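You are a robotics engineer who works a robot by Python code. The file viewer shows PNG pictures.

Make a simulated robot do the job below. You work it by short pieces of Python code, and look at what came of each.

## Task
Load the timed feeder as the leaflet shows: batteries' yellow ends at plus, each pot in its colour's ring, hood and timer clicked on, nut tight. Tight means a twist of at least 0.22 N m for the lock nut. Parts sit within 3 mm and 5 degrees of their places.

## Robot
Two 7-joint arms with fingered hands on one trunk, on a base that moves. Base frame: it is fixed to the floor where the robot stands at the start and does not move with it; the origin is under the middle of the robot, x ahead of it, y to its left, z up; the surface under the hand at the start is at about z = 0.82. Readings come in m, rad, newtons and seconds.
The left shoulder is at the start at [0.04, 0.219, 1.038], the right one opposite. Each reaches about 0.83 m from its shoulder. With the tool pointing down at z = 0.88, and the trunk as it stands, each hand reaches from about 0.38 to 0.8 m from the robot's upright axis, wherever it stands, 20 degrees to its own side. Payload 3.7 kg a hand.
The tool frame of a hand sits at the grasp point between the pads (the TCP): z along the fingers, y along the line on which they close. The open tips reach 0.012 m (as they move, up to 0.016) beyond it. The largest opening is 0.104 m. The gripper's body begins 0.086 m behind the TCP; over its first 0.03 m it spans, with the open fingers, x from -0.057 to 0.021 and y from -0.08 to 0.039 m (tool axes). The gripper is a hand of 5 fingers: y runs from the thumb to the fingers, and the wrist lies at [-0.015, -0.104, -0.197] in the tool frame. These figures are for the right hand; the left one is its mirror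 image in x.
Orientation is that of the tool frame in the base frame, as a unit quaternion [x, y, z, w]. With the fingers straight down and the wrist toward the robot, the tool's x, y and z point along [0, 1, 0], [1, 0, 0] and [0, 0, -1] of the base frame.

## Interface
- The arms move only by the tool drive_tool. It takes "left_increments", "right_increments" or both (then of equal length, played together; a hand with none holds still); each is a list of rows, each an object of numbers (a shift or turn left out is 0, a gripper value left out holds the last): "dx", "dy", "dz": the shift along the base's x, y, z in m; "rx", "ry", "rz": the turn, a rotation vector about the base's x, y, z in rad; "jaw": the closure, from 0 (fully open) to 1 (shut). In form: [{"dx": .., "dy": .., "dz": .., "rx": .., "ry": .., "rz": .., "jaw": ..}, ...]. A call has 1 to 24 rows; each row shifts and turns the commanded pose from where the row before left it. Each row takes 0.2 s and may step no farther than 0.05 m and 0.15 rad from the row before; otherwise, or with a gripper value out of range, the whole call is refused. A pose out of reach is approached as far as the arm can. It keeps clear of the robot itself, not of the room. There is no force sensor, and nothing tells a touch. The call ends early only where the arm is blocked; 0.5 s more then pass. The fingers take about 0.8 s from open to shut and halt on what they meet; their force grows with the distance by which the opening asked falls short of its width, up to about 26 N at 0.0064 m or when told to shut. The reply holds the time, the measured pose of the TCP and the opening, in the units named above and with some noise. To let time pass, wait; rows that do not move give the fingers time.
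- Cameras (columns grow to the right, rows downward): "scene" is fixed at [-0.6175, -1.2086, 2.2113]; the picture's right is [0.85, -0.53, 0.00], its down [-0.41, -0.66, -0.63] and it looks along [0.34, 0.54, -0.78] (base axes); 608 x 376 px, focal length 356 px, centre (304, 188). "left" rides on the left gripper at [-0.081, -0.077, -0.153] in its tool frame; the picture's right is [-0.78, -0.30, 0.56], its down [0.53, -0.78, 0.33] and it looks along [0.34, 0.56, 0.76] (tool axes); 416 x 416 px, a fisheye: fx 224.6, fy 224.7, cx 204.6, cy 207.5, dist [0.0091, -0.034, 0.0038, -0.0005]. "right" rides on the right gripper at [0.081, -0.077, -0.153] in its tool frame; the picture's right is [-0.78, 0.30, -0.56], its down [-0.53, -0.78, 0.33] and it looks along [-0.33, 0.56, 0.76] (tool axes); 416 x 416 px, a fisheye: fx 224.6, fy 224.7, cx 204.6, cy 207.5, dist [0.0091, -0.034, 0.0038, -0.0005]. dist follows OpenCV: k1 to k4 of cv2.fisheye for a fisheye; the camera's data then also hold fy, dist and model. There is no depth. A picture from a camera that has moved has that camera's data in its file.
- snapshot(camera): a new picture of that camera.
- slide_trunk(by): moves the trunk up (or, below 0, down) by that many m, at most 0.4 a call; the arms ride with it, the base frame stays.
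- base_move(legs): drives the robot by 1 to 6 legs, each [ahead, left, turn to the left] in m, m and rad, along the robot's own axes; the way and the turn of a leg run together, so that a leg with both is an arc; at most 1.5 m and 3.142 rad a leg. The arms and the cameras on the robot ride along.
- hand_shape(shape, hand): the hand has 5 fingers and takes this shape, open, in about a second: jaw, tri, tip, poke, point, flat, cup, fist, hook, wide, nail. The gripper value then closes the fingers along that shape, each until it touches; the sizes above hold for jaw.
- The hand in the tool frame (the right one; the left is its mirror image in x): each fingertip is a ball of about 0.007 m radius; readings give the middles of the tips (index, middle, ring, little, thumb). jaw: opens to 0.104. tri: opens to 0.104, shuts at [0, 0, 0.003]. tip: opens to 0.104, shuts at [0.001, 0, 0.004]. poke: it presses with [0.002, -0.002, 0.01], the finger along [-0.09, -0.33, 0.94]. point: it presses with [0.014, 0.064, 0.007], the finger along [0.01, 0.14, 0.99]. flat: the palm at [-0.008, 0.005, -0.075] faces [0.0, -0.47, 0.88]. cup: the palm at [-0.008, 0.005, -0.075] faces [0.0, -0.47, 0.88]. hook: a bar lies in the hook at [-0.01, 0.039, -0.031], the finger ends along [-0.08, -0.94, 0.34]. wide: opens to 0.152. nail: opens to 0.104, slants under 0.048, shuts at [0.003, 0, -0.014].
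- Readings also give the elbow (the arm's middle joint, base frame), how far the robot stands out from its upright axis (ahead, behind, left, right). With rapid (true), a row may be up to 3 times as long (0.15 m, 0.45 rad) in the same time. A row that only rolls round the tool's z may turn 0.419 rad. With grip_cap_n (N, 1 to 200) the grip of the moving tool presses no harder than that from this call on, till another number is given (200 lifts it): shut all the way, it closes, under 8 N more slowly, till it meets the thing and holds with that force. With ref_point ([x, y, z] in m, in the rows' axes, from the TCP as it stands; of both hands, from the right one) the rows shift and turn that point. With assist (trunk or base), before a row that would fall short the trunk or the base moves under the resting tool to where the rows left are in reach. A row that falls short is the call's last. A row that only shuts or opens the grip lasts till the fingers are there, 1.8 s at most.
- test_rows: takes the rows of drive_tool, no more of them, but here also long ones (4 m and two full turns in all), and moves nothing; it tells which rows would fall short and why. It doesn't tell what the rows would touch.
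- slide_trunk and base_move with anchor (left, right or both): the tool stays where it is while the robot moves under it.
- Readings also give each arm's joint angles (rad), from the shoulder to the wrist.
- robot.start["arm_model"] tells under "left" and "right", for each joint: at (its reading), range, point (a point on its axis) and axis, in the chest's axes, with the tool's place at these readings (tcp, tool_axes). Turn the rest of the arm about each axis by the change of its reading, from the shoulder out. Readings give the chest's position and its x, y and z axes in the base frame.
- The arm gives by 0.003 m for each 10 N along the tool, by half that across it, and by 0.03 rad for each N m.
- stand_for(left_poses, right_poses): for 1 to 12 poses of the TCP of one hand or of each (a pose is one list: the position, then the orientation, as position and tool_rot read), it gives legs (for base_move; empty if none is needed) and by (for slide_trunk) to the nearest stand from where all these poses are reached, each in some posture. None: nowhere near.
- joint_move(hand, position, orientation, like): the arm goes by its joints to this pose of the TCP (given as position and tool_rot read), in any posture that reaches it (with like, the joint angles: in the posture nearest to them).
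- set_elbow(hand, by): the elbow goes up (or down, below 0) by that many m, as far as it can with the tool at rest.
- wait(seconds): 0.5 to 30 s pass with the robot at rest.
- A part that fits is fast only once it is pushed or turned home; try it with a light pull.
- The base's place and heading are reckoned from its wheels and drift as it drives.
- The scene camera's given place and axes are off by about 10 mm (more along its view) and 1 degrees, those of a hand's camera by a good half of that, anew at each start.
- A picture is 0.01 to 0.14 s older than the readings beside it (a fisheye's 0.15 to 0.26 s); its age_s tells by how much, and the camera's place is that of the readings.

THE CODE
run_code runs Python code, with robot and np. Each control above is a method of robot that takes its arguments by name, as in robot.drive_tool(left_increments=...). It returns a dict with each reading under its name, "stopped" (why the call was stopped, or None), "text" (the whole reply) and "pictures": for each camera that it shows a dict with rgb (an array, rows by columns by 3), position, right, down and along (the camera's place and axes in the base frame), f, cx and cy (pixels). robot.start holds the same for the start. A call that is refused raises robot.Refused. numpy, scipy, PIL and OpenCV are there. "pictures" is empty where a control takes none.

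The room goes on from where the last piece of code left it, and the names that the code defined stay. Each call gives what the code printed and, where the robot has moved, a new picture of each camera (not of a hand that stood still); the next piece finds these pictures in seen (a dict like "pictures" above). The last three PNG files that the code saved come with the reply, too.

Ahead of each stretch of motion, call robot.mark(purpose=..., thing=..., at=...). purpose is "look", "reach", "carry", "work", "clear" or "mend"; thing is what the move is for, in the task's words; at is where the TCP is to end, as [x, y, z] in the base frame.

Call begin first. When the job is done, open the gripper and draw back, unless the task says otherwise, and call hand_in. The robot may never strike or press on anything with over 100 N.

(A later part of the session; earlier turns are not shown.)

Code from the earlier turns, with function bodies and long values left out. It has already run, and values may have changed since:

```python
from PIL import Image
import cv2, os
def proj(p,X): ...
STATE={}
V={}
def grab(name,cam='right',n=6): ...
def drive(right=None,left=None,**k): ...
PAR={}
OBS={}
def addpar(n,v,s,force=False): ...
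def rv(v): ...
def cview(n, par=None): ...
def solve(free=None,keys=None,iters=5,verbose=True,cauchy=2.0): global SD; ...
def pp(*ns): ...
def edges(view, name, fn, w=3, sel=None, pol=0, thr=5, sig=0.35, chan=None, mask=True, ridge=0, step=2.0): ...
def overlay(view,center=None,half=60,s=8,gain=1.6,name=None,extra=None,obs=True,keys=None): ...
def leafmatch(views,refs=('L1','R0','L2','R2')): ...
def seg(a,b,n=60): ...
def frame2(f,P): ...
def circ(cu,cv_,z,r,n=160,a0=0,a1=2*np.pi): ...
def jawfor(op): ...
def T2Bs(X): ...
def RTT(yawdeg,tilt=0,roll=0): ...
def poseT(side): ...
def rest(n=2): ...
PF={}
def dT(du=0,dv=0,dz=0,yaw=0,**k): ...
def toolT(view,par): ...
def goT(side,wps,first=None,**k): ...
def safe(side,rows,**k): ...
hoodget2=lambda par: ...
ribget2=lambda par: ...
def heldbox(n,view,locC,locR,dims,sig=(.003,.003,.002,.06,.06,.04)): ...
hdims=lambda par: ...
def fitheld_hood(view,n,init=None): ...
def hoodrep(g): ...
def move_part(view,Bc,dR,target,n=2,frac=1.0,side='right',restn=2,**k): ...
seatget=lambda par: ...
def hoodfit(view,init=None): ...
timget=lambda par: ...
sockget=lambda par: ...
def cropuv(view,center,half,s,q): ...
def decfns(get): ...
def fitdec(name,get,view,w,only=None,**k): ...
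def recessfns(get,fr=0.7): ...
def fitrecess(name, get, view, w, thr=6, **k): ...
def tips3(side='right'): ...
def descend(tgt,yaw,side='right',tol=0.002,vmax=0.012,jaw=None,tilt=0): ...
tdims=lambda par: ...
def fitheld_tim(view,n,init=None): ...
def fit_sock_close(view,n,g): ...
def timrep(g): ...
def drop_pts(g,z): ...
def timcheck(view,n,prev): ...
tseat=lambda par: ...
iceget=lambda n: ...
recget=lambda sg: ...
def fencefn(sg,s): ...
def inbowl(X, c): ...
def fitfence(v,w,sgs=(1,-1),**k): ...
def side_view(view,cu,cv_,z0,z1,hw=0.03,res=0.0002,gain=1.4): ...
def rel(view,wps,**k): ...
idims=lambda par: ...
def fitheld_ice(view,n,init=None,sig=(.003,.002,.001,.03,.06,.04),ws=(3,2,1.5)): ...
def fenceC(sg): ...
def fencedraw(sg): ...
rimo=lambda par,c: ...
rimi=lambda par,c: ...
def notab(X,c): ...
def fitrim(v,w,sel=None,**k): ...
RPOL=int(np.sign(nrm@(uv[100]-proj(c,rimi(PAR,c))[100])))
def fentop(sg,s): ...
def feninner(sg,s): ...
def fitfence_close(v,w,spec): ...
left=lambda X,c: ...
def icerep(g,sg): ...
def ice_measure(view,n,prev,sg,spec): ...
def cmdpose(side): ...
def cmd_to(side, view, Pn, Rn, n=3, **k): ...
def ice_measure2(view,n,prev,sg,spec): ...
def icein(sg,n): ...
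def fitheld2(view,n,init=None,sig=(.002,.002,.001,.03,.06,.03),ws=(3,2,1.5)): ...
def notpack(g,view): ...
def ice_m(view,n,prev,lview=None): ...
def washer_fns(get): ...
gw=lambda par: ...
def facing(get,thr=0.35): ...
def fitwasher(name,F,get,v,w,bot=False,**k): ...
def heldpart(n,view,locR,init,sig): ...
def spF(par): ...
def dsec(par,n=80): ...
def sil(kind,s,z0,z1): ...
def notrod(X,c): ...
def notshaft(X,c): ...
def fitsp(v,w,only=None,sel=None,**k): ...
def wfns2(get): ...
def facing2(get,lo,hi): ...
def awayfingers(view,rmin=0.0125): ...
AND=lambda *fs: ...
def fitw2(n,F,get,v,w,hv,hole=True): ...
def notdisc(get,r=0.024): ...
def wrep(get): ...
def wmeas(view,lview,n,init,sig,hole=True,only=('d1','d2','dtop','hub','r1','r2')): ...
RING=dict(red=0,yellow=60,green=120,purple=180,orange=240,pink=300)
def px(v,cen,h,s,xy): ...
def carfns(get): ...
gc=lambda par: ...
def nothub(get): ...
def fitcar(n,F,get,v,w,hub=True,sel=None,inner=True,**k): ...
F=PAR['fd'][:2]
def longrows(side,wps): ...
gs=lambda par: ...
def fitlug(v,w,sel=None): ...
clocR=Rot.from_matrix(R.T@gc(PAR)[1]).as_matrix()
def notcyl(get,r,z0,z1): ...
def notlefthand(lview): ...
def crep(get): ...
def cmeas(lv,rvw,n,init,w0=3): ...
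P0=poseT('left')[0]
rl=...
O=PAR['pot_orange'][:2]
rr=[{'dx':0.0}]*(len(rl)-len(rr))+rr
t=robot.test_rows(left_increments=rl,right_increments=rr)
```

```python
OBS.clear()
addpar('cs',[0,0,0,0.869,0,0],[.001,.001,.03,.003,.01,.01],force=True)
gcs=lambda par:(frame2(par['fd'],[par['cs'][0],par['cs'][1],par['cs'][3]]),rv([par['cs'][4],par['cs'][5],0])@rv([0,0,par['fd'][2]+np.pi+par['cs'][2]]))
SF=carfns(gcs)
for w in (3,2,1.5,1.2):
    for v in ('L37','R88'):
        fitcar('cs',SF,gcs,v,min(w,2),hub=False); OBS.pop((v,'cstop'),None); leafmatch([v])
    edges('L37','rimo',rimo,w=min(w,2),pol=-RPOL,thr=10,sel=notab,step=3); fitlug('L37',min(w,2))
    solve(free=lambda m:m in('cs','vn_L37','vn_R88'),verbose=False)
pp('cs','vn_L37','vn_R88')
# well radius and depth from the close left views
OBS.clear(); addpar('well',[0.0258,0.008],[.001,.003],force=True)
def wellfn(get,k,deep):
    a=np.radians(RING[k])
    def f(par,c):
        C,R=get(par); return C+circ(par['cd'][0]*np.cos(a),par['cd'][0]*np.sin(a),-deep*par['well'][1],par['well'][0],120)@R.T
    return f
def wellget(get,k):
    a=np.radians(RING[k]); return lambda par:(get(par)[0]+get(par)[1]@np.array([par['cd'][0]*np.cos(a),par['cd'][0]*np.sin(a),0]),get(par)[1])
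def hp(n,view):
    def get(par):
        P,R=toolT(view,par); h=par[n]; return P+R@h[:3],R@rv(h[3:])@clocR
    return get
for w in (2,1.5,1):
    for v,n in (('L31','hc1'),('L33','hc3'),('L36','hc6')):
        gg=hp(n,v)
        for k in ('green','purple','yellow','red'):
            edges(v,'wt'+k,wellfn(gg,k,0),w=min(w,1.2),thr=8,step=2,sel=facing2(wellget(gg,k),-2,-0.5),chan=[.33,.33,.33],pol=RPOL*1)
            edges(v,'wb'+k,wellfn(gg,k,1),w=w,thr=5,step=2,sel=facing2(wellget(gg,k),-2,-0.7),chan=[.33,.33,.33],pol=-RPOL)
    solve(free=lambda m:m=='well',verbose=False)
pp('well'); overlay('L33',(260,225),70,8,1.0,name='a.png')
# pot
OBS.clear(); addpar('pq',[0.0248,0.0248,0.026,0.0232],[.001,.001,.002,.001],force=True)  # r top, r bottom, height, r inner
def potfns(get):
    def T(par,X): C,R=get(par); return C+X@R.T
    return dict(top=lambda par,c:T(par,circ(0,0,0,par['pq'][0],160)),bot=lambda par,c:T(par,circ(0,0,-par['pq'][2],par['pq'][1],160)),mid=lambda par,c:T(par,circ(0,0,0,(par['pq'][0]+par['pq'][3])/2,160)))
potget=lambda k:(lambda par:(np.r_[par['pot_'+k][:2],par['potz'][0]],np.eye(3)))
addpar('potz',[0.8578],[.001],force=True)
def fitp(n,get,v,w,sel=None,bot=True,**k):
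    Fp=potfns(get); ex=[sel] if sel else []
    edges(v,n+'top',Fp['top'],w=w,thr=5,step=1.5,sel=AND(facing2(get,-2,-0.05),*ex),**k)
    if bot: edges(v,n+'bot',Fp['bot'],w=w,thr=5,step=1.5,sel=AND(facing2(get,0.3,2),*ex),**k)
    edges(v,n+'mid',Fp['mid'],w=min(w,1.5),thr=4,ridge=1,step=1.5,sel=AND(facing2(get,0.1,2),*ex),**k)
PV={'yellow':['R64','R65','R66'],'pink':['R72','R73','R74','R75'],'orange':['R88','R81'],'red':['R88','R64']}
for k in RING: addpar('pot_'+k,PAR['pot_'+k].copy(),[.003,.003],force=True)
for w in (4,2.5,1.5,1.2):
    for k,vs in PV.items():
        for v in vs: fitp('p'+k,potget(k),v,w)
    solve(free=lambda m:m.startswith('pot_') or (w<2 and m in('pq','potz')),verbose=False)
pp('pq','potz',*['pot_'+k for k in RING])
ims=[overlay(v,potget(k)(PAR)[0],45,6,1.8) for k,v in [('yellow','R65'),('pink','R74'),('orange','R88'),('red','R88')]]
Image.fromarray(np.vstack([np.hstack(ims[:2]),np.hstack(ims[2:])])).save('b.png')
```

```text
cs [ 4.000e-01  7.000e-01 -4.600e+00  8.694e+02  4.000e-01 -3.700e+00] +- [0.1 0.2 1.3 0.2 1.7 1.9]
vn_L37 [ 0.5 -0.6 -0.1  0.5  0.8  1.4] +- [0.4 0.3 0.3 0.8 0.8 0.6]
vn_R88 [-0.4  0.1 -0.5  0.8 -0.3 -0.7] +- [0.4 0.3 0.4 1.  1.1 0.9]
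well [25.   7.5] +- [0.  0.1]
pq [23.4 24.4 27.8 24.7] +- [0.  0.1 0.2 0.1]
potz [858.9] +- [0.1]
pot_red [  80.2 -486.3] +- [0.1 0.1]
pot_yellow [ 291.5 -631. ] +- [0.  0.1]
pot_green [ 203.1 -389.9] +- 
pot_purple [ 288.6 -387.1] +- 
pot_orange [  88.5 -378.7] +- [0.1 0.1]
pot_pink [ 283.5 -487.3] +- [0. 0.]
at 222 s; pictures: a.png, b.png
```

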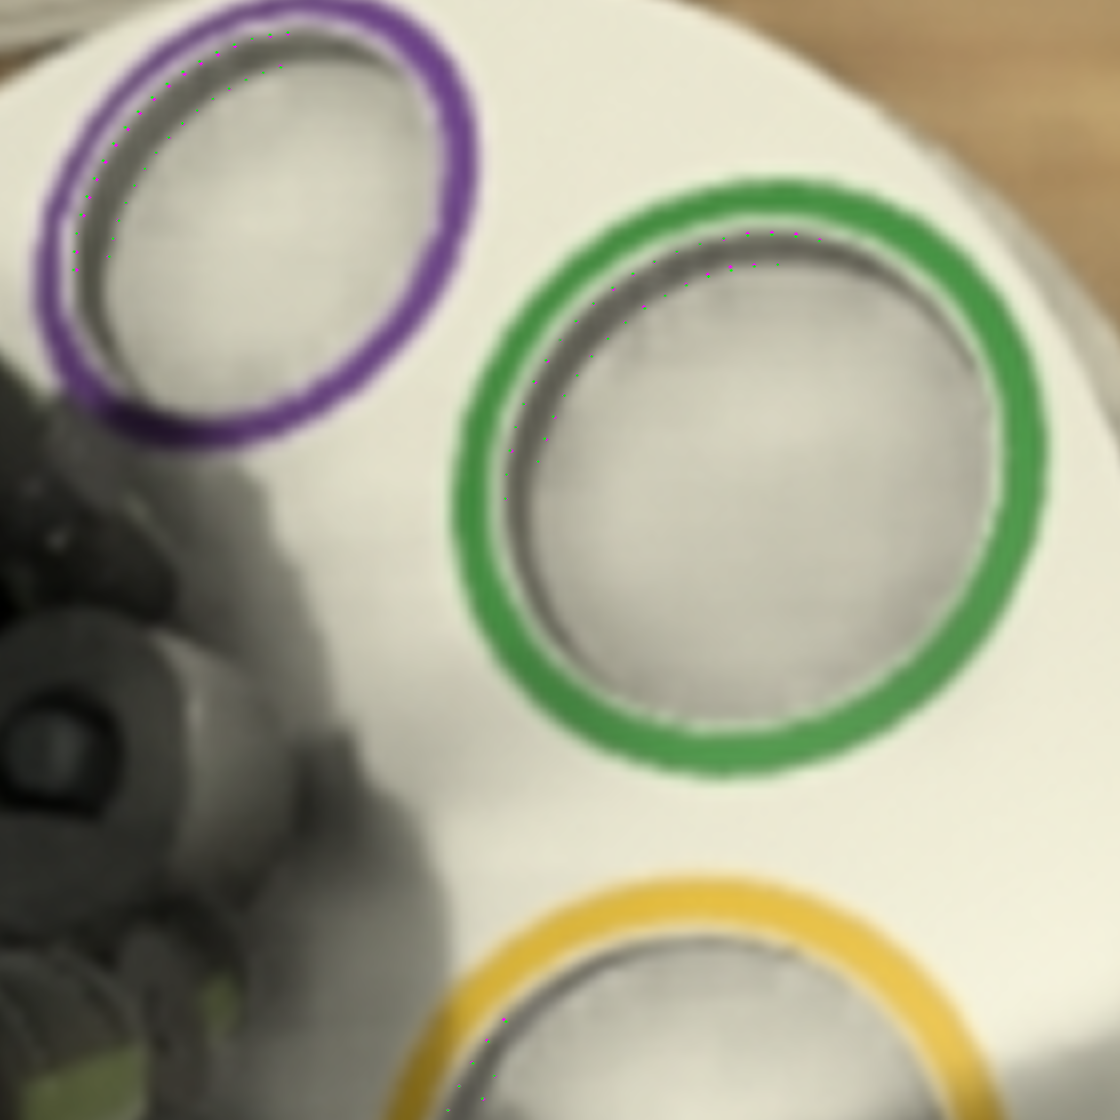

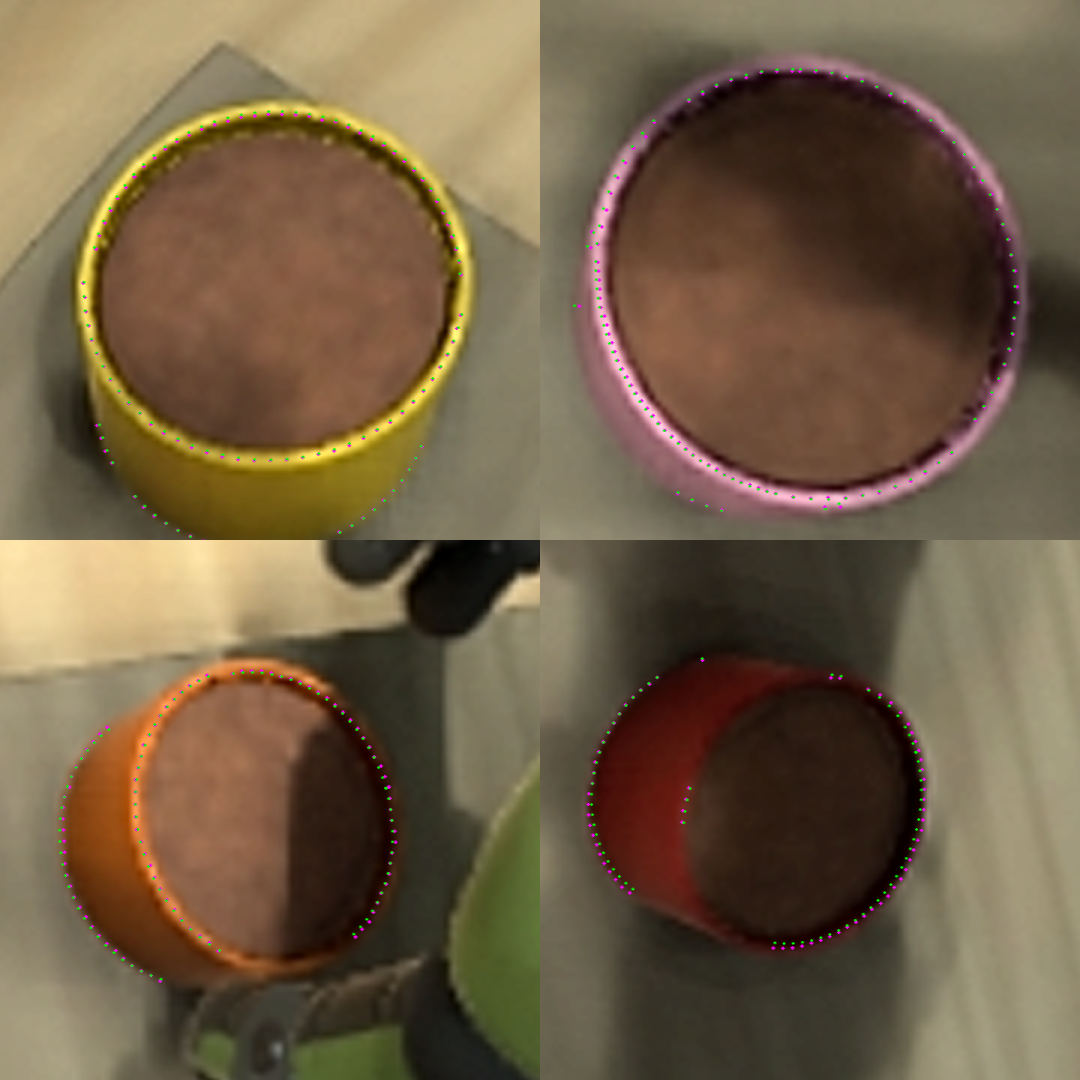

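```python
CH=dict(orange=[0.7,0,-0.7],yellow=[0.4,0.4,-0.8],pink=[0.4,-0.8,0.4],purple=[0.25,-0.8,0.55],green=[-0.5,0.8,-0.3],red=[0.8,-0.45,-0.35])
def potsil(get,s):
    def f(par,c):
        C,R=get(par); d=(c['position']-C)@R; a0=np.arctan2(d[1],d[0]); out=[]
        for z,r in ((-0.003,par['pq'][0]),(-par['pq'][2]+0.002,par['pq'][1])):
            a=a0+s*np.arccos(min(r/np.hypot(d[0],d[1]),0.99)); out.append(C+R@np.array([r*np.cos(a),r*np.sin(a),z]))
        return seg(out[0],out[1],30) if s<0 else seg(out[1],out[0],30)
    return f
def fitp(n,get,v,w,col,sel=None,bot=True,thr=2.5,**k):
    Fp=potfns(get); ex=[sel] if sel else []; ch=CH[col]
    edges(v,n+'top',Fp['top'],w=w,thr=thr,step=1.5,chan=ch,pol=-RPOL,sel=AND(facing2(get,-2,0.15),*ex),**k)
    if bot: edges(v,n+'bot',Fp['bot'],w=w,thr=thr,step=1.5,chan=ch,pol=-RPOL,sel=AND(facing2(get,0.35,2),*ex),**k)
    edges(v,n+'mid',Fp['mid'],w=min(w,1.5),thr=3,ridge=1,step=1.5,sel=sel,**k)
    for s in (-1,1): edges(v,n+'s%d'%s,potsil(get,s),w=w,thr=thr,step=1.5,chan=ch,pol=-RPOL,sel=sel,**k)
OBS.clear(); addpar('pq',[0.0248,0.0246,0.027,0.0232],[.001,.001,.002,.001],force=True)
for w in (2.5,1.5,1.2):
    for k,vs in PV.items():
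        for v in vs: fitp('p'+k,potget(k),v,w,k)
    solve(free=lambda m:m.startswith('pot_') or (w<2 and m in('pq','potz')) or m in('vn_R65','vn_R66','vn_R73','vn_R74','vn_R75','vn_R72'),verbose=False)
pp('pq','potz',*['pot_'+k for k in RING])
ims=[overlay(v,potget(k)(PAR)[0]-[0,0,0.012],45,6,1.8) for k,v in [('yellow','R65'),('pink','R74'),('orange','R88'),('red','R88')]]
Image.fromarray(np.vstack([np.hstack(ims[:2]),np.hstack(ims[2:])])).save('b.png')
```

```text
pq [25.2 24.7 26.9 23.2] +- [0.  0.  0.2 0. ]
potz [859.2] +- [0.1]
pot_red [  79.9 -486.4] +- [0.1 0.1]
pot_yellow [ 291.5 -631.1] +- [0.1 0.1]
pot_green [ 203.1 -389.9] +- 
pot_purple [ 288.6 -387.1] +- 
pot_orange [  88.7 -378.8] +- [0.1 0.1]
pot_pink [ 283.9 -487.8] +- [0.4 0.4]
at 222 s; pictures: b.png
```

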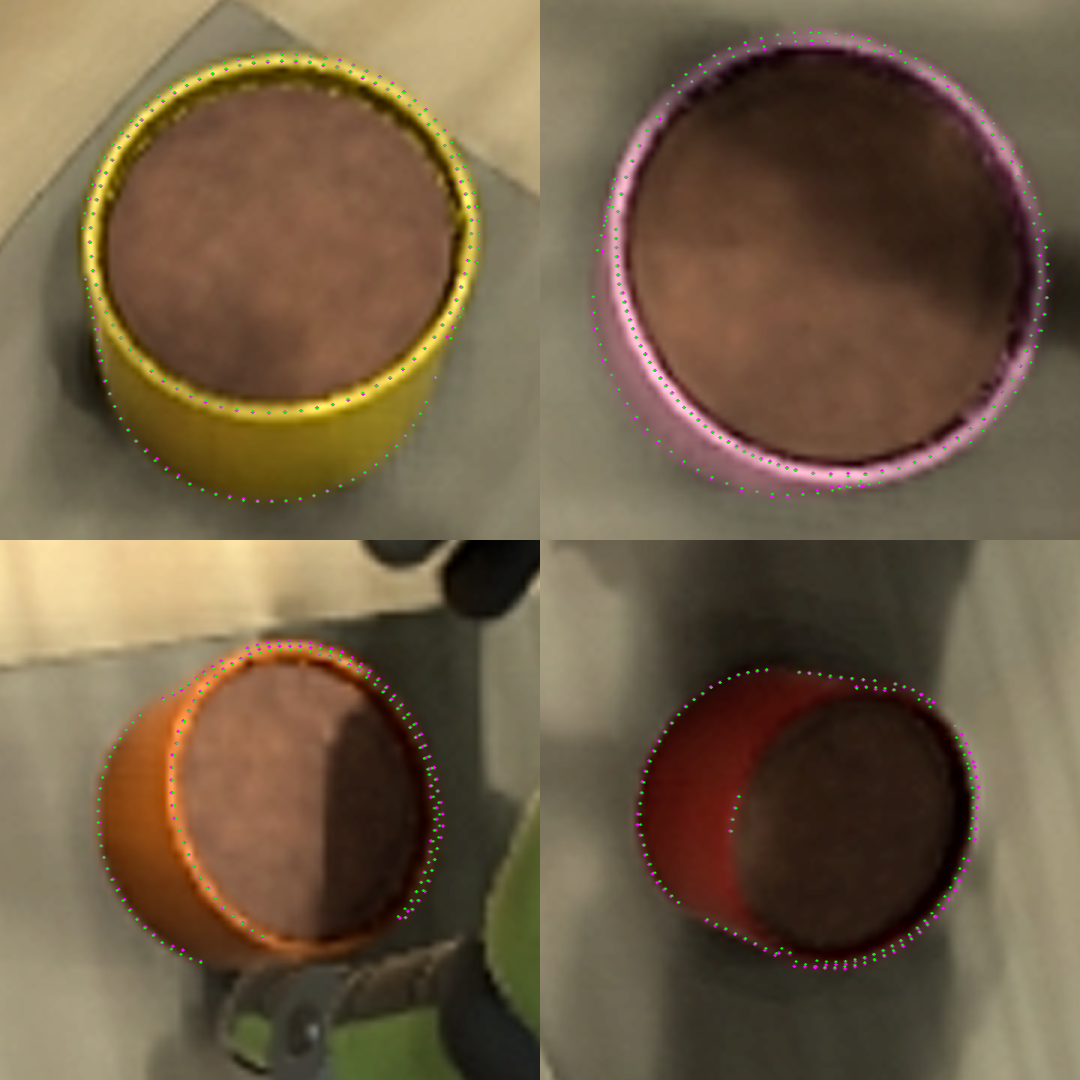

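```python
wellC=lambda k:wellget(gcs,k)(PAR)[0]
def pickpot(k,view,psi,ws=(3,2,1.5)):
    OBS.clear(); addpar('pot_'+k,PAR['pot_'+k].copy(),[.003,.003],force=True)
    for w in ws: fitp('p'+k,potget(k),view,w,k); solve(free=lambda m:m=='pot_'+k,verbose=False)
    pp('pot_'+k); Rn=RTT(psi); Pn=np.r_[PAR['pot_'+k][:2],0.854]-Rn@np.array([0.0002,0.0007,0])
    rows=cmd_to('right',view,Pn+np.array([0,0,0.012]),Rn,2)+[dT(0,0,-0.008),dT(0,0,-0.004)]
    robot.mark(purpose='reach',thing=k+' pot',at=T2Bs(Pn).tolist())
    drive(right=rows+rest(1)); e=Pn-poseT('right')[0]; print('err',(e*1000).round(1))
    pre=[dT(*(e*0.8))] if np.abs(e).max()>0.002 else []
    drive(right=pre+[{'jaw':jawfor(0.039)}],grip_cap_n=9); print(tips3())
    return STATE['right_opening']
def carry(k,psi,via,zh=0.902):
    Wc_=wellC(k); Rn=RTT(psi); Pn=np.r_[Wc_[:2],zh]-Rn@np.array([0.0002,0.0007,0])
    P,R=poseT('right'); y0=np.degrees(np.arctan2(R[1,1],R[0,1]))
    robot.mark(purpose='carry',thing=k+' pot',at=T2Bs([Pn[0],Pn[1],0.884]).tolist())
    rows=[dT(0,0,0.008)]+goT('right',via(P,y0,Pn)+[(Pn[0],Pn[1],zh+0.022,psi),(Pn[0],Pn[1],zh,psi)],vmax=0.042)
    rows[1]['dz']-=0.004; rows[2]['dz']-=0.004
    print(len(rows)); safe('right',rows+rest(2)); print(tips3())
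op=pickpot('orange','R88',50); print(op)
if 0.040<op<0.052:
    carry('orange',45,lambda P,y,Pn:[(P[0],P[1]+0.003,0.90,y),(0.085,-0.25,0.945,y),(0.075,-0.06,0.955,47),(Pn[0]+0.012,Pn[1]-0.015,0.945,45)])
    grab('R89'); grab('L38','left'); overlay('R89',name='a.png',obs=False,gain=1.2)
```

```text
pot_orange [  88.9 -378.5] +- [0.1 0.1]
right T [  89.2 -380.8  852.3] yaw 49.90 z-axis [-0.0033 -0.0077] open 0.0646 q [1.192, 1.264, -1.442, 1.888, 1.255, -0.756, 0.215] elbow [-0.137 -0.707  1.11 ] chest 1.15 t 223.2
err [-0.6  1.6  1.7]
right T [  89.1 -380.2  852. ] yaw 49.93 z-axis [-0.0032 -0.0074] open 0.0443 q [1.192, 1.264, -1.442, 1.888, 1.253, -0.756, 0.216] elbow [-0.137 -0.707  1.11 ] chest 1.15 t 224.3
[[9.1, 30.1, 3.7], [-7.9, 28.7, 2.9], [0.0, -29.2, 3.0]]
0.0443
16
right T [ 15.7  57.8 903.2] yaw 45.41 z-axis [0.0007 0.0007] open 0.0444 q [1.44, -0.031, -1.529, 1.164, 0.935, -1.119, 0.906] elbow [-0.068 -0.323  1.107] chest 1.1485 t 228.3
[[9.1, 29.4, 4.2], [-7.9, 28.7, 2.9], [0.0, -29.2, 3.0]]
at 228 s; pictures: scene, right, a.png
```

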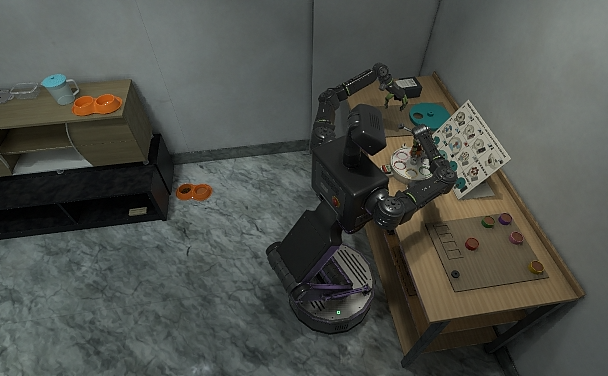

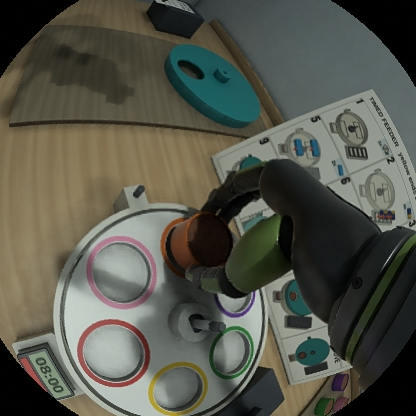

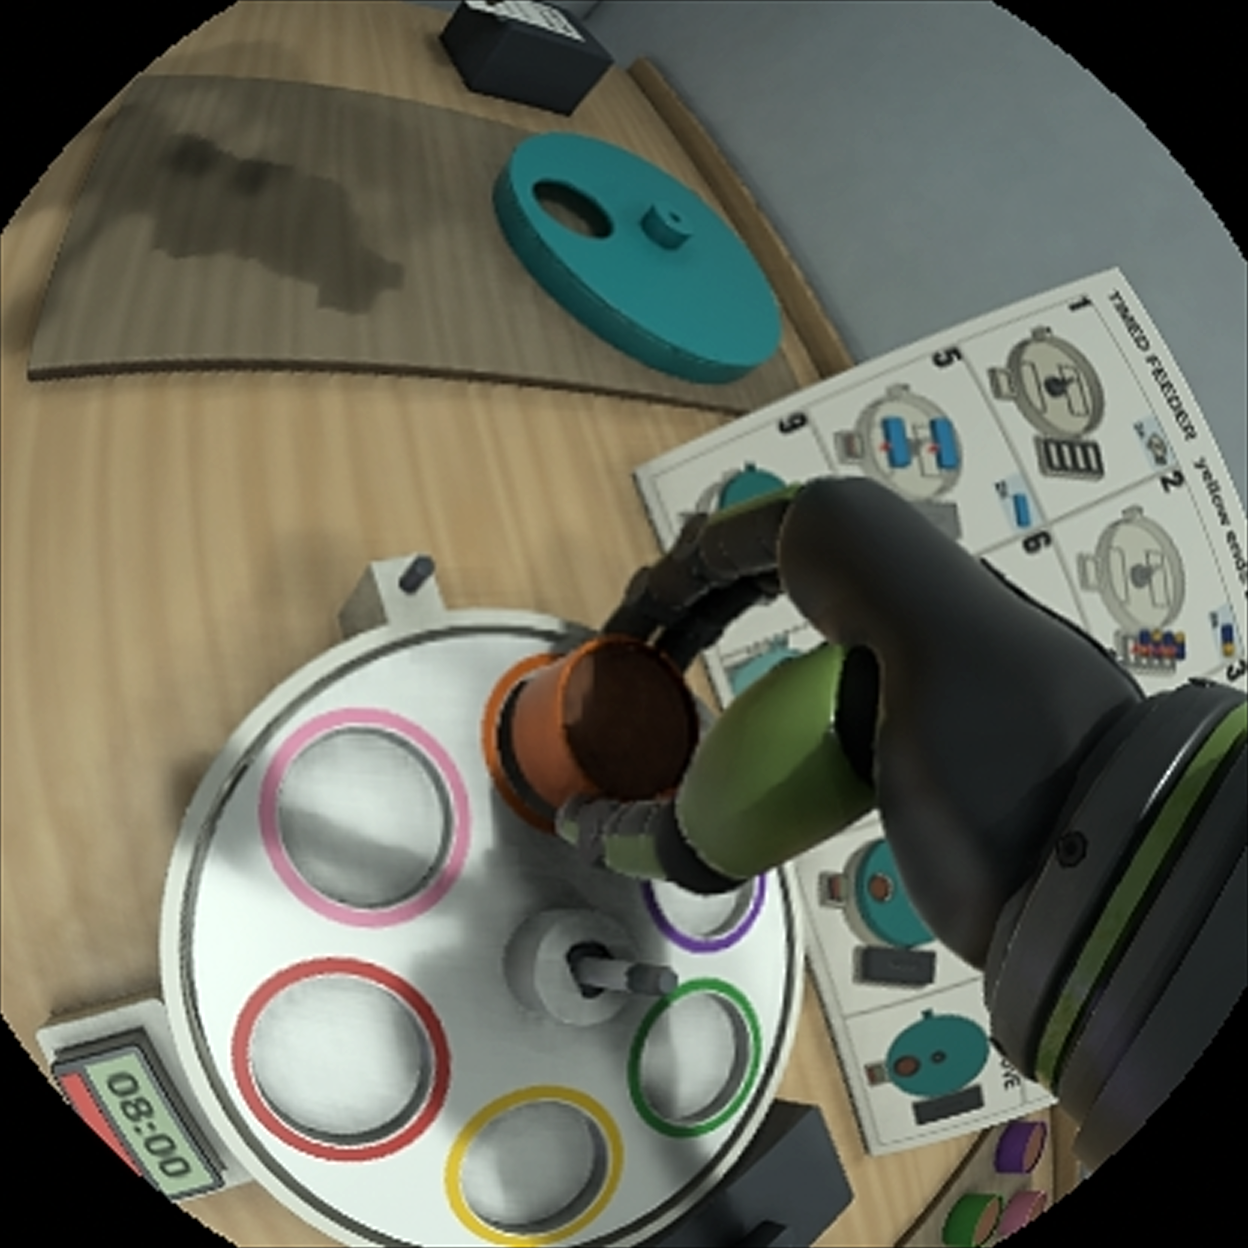

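```python
PLACED=[]
def hullsel(ptsf,margin=2.0):
    def sel(X,c):
        uv=proj(c,X); ok=np.ones(len(X),bool)
        for pts in ptsf():
            q=proj(c,pts).astype(np.float32); q=q[q[:,0]>-500]
            if len(q)<3: continue
            hull=cv2.convexHull(q); ok&=np.array([cv2.pointPolygonTest(hull,(float(a),float(b)),True)<-margin for a,b in uv])
        return ok
    return sel
def cyl(C,r,z0,z1,R=np.eye(3)): return np.concatenate([C+circ(0,0,z,r,36)@R.T for z in (z0,z1)])
def occl(gp=None,skip=None,hand=None):
    def f():
        o=[cyl(np.r_[PAR['fd'][:2],0],0.0165,0.869,0.89),cyl(np.r_[PAR['fd'][:2],0],0.004,0.89,0.926)]
        o+=[cyl(wellC(k),0.025,0,0.0195) for k in PLACED if k!=skip]
        if gp is not None: C,R=gp(PAR); o.append(cyl(C,0.025,0,-0.027,R))
        if hand is not None: o+=handhulls(hand)
        return o
    return hullsel(f)
def handhulls(view):
    P,R=toolT(view,PAR); sx=1 if V[view]['cam']=='right' else -1; t=V[view]['tips']
    bx=lambda xs,ys,zs:np.array([[sx*x,y,z] for x in xs for y in ys for z in zs])
    parts=[bx((-.06,.026),(-.062,.056),(-.045,-.13)),bx((-.06,.04),(-.16,-.02),(-.10,-.26)),bx((.06,.10),(-.10,-.055),(-.13,-.18)),
      np.r_[bx((-.018,.018),(t[0,1]-.008,t[0,1]+.008),(.012,)),bx((-.018,.018),(.025,.066),(-.035,))],np.r_[bx((-.01,.01),(t[4,1]-.009,t[4,1]+.008),(.012,)),bx((-.008,.02),(-.06,-.03),(-.05,))]]
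    return [P+p@R.T for p in parts]
def fitrings(v,w,sel,wells=True):
    for kk in RING:
        edges(v,'ro'+kk,SF['ro_'+kk],w=w,thr=4,step=2,sel=sel,chan=CH[kk],pol=-RPOL) if False else edges(v,'ro'+kk,SF['ro_'+kk],w=w,thr=8,step=2,sel=sel)
def fitfeeder(v,w,sel):
    fitrings(v,w,sel); edges(v,'rimo',rimo,w=w,pol=-RPOL,thr=10,sel=AND(notab,sel),step=3); fitlug(v,w,sel); leafmatch([v])
plocR=np.diag([1.,-1,-1])
def pmeas(k,rvw,lv,n,init,sig=(.0015,.0015,.002,.03,.03,1e-7),free=(),img=True):
    OBS.clear(); gp=heldpart(n,rvw,plocR,init,sig)
    for w in (3,2,1.5): fitp(n,gp,rvw,w,k); solve(free=lambda m:m==n,verbose=False)
    fr=lambda m:m in(n,'vn_'+rvw,'vn_%s'%lv)+tuple(free)
    for i,w in enumerate((3,2,1.5,1.2)):
        fitfeeder(rvw,w,occl(gp)); fitp(n,gp,rvw,min(w,1.5),k)
        if lv:
            fitfeeder(lv,min(w,2),occl(gp,hand=rvw))
            if i: fitp(n,gp,lv,w,k,sel=hullsel(lambda:handhulls(rvw),0.0))
        solve(free=fr,verbose=False)
    pp(n,'vn_'+rvw,*free)
    C,R=gp(PAR); Bc=C-R[:,2]*PAR['pq'][2]; dR=np.cross(R[:,2],[0,0,1]); e=Bc-wellC(k)
    print('foot - well top',(e*1000).round(1).tolist(),'turn needed',np.degrees(dR).round(2),'cmd-meas',((cmdpose('right')[0]-poseT('right')[0])*1000).round(1))
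    if img:
        ex=[wellfn(gcs,k,0)(PAR,None)[::2]]
        ims=[overlay(rvw,C-[0,0,0.015],56,8,1.6,extra=ex)]+([overlay(lv,C-[0,0,0.015],32,14,1.2,extra=ex)] if lv else [])
        Image.fromarray(np.hstack(ims)).save('a.png')
    return gp,Bc,dR
addpar('cs',PAR['cs'].copy(),[.0005,.0005,.01,.001,.003,.003],force=True)
gp,Bc,dR=pmeas('orange','R89','L38','hp0',[0.0003,0.0,-0.007,0,0,0],free=('cs',))
```

```text
hp0 [  1.4  -0.5  -7.1 -40.6 -14.8   0. ] +- [0.2 0.2 0.3 7.9 5.1 0. ]
vn_R89 [-1.2  1.6 -0.7 -2.3  1.1  2.1] +- [0.2 0.2 0.1 0.9 0.9 0.5]
cs [-1.000e-01  1.100e+00 -6.500e+00  8.704e+02 -1.000e-01  7.000e-01] +- [0.1 0.1 0.9 0.2 1.5 1.5]
foot - well top [-1.8, 0.0, 12.4] turn needed [-1.06  2.28  0.  ] cmd-meas [ 0.4 -1.   0.9]
at 228 s; pictures: scene, a.png
```

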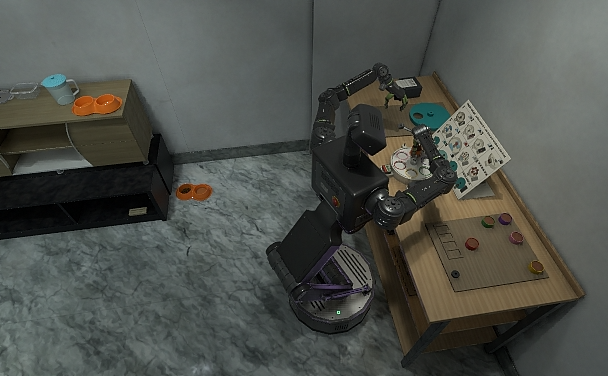

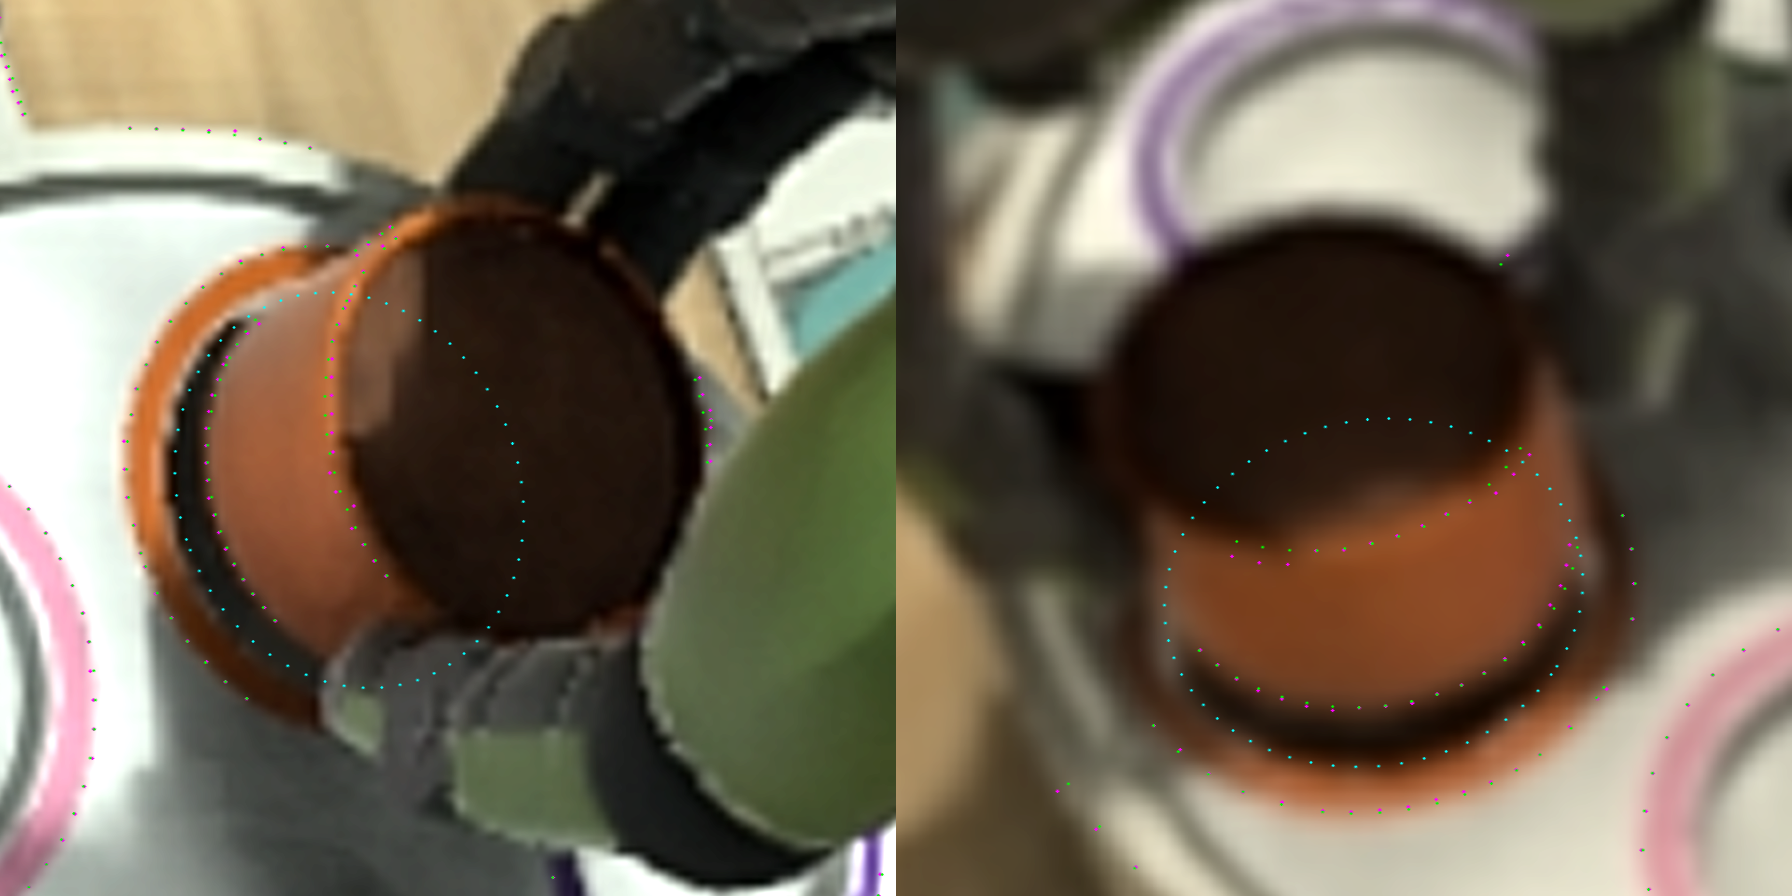

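```python
fitp0=fitp
def fitp(n,get,v,w,col,sel=None,bot=True,thr=2.5,**k):
    fitp0(n,get,v,w,col,sel=sel,bot=bot,thr=thr,**k)
    if n.startswith('hp'):
        Fp=potfns(get); ex=[sel] if sel else []; kk=dict(k); kk['mask']=False
        hs=[lambda X,c:(proj(c,X)[:,0]<236)&(proj(c,X)[:,1]<258)&((proj(c,X)[:,1]>222)|(proj(c,X)[:,0]<199))] if V[v]['cam']=='right' else []
        edges(v,n+'top2',Fp['top'],w=min(w,2),thr=14,step=1.5,pol=RPOL,sel=AND(facing2(get,-2,-0.1),*hs),**kk)
gp,Bc,dR=pmeas('orange','R89','L38','hp0',[0.0003,0.0,-0.007,0,0,0],free=('cs',))
keep=dict(OBS); OBS.clear(); addpar('cth',[0.012],[.003],force=True)
for w in (2.5,1.5):
    for lv,rvw,n in (('L31','R82','hc1'),('L33','R84','hc3'),('L35','R86','hc5')):
        gg=hp(n,lv); edges(rvw,'cth',lambda par,c,gg=gg:gg(par)[0]+circ(0,0,-par['cth'][0],par['cd'][3],360)@gg(par)[1].T,w=w,thr=6,step=3,sel=facing2(gg,0.6,2))
    solve(free=lambda m:m=='cth',verbose=False)
pp('cth'); overlay('R82',np.r_[F[0],F[1]-0.09,0.93],60,8,1.3,name='b.png')
```

```text
hp0 [  0.6   0.5  -4.9 -24.3   0.5   0. ] +- [0.1 0.1 0.2 6.8 4.5 0. ]
vn_R89 [-1.1  1.7 -0.8 -2.   0.9  2.4] +- [0.2 0.2 0.1 0.9 0.9 0.5]
cs [-2.000e-01  1.100e+00 -6.500e+00  8.703e+02 -4.000e-01  7.000e-01] +- [0.1 0.1 0.9 0.2 1.5 1.5]
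foot - well top [-1.1, 0.1, 10.2] turn needed [-1.04  0.99  0.  ] cmd-meas [ 0.4 -1.   0.9]
cth [12.1] +- [0.1]
at 228 s; pictures: scene, a.png, b.png
```

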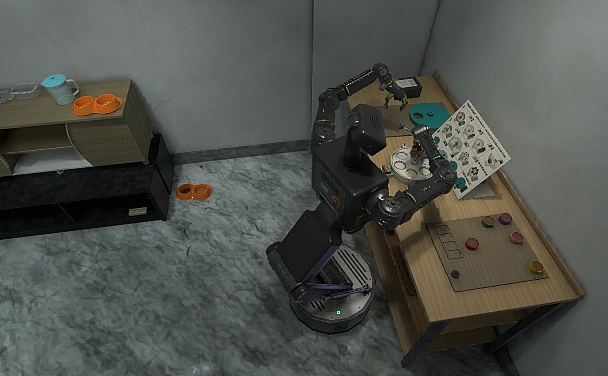

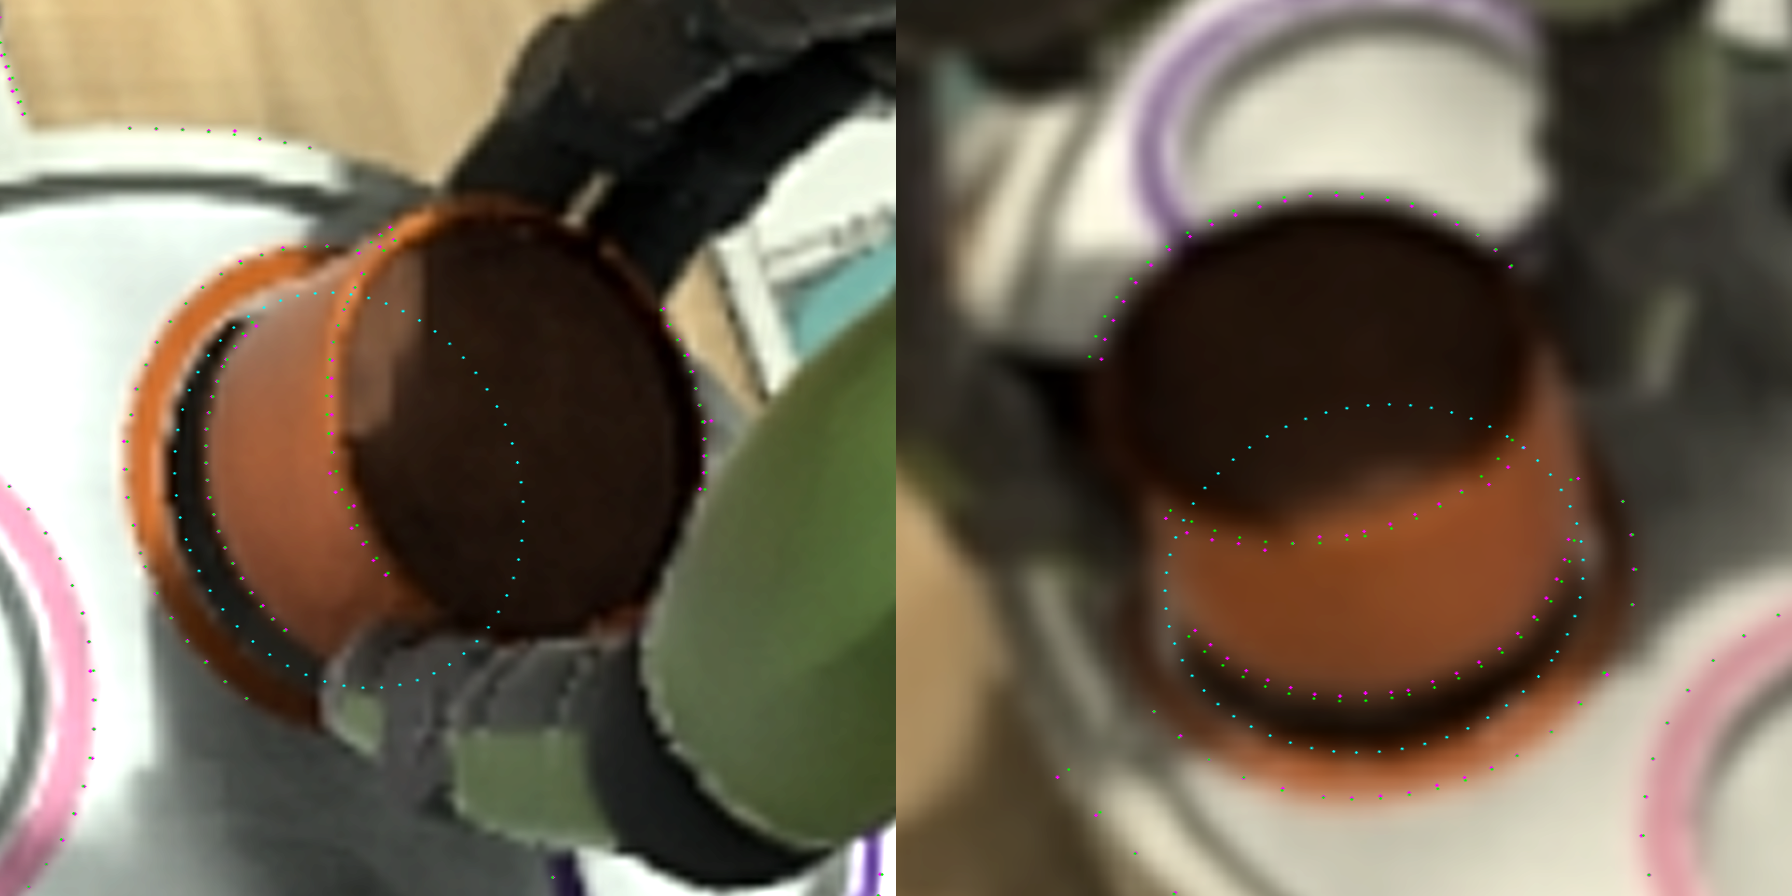

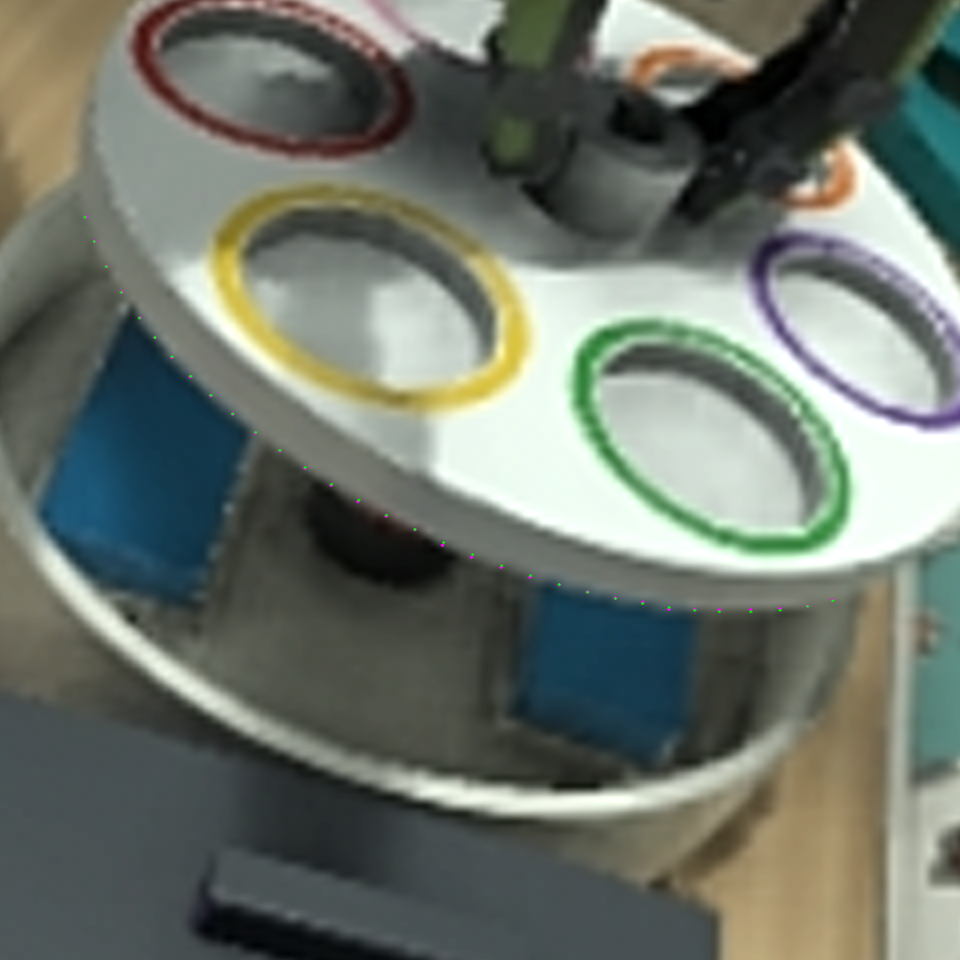

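```python
rows=move_part('R89',Bc,dR*0.9,wellC('orange')+np.array([0.0002,0.0004,0.0015]),n=2)
r=drive(right=rows+rest(2))
grab('R90'); grab('L39','left')
gp,Bc,dR=pmeas('orange','R90','L39','hp1',[0.0008,0.0002,-0.006,-0.025,-0.005,0],sig=(.001,.001,.0005,.015,.015,1e-7))
```

```text
right T [ 17.6  58.8 893. ] yaw 45.40 z-axis [-0.0108 -0.0145] open 0.0444 q [1.429, -0.049, -1.527, 1.119, 0.949, -1.112, 0.874] elbow [-0.071 -0.319  1.101] chest 1.1485 t 230.1
hp1 [  0.6   0.5  -4.9 -32.3   4.9   0. ] +- [0.1 0.1 0.2 6.8 4.8 0. ]
vn_R90 [ 0.6  0.3 -2.3 -0.8  1.4  2.2] +- [0.2 0.2 0.1 0.8 0.7 0.4]
foot - well top [1.3, 1.6, 2.8] turn needed [-0.71  0.52  0.  ] cmd-meas [ 0.1 -1.3  2.4]
at 230 s; pictures: scene, right, a.png
```

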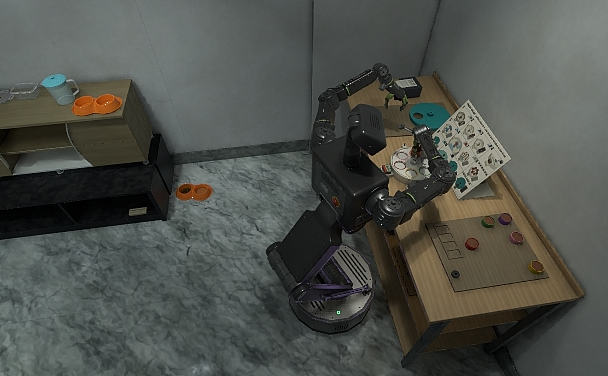

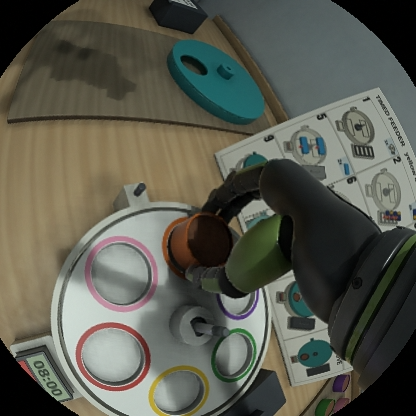

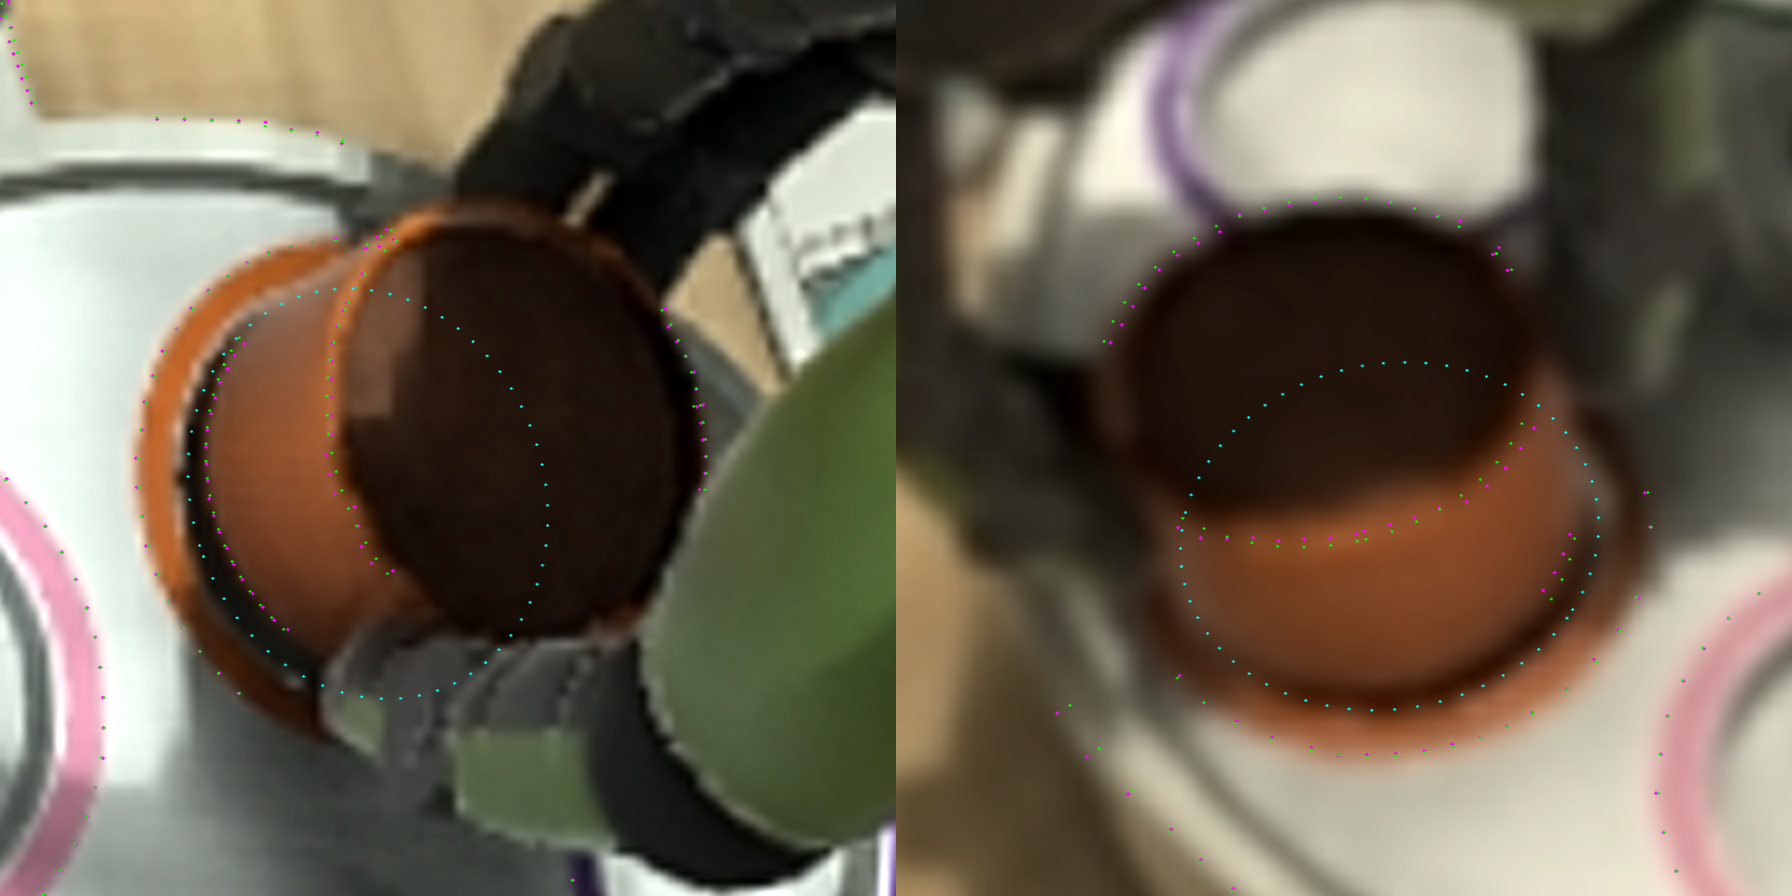

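```python
rows=[dT(-0.0012,-0.0013,-0.0005),dT(0,0,-0.002),dT(0,0,-0.003)]
r=drive(right=rows+rest(2)); print(tips3())
grab('R91'); grab('L40','left')
gp,Bc,dR=pmeas('orange','R91','L40','hp2',PAR['hp1'],sig=(.001,.001,.001,.03,.03,1e-7))
```

```text
right T [ 18.  57. 890.] yaw 45.50 z-axis [-0.0099 -0.0132] open 0.0439 q [1.417, -0.04, -1.532, 1.129, 0.937, -1.107, 0.881] elbow [-0.07  -0.324  1.1  ] chest 1.1485 t 231.2
[[9.1, 29.4, 4.2], [-8.2, 28.9, 4.3], [0.5, -28.6, 2.5]]
hp2 [ 0.1  1.2 -4.  -5.6 -2.9  0. ] +- [0.1 0.2 0.3 7.7 4.2 0. ]
vn_R91 [-1.3  1.8 -0.3 -2.7  0.9  3.3] +- [0.2 0.2 0.1 0.8 0.8 0.5]
foot - well top [1.5, -1.4, -4.4] turn needed [ 0.66 -0.26  0.  ] cmd-meas [-1.6 -0.9 -0.1]
at 231 s; pictures: scene, right, a.png
```

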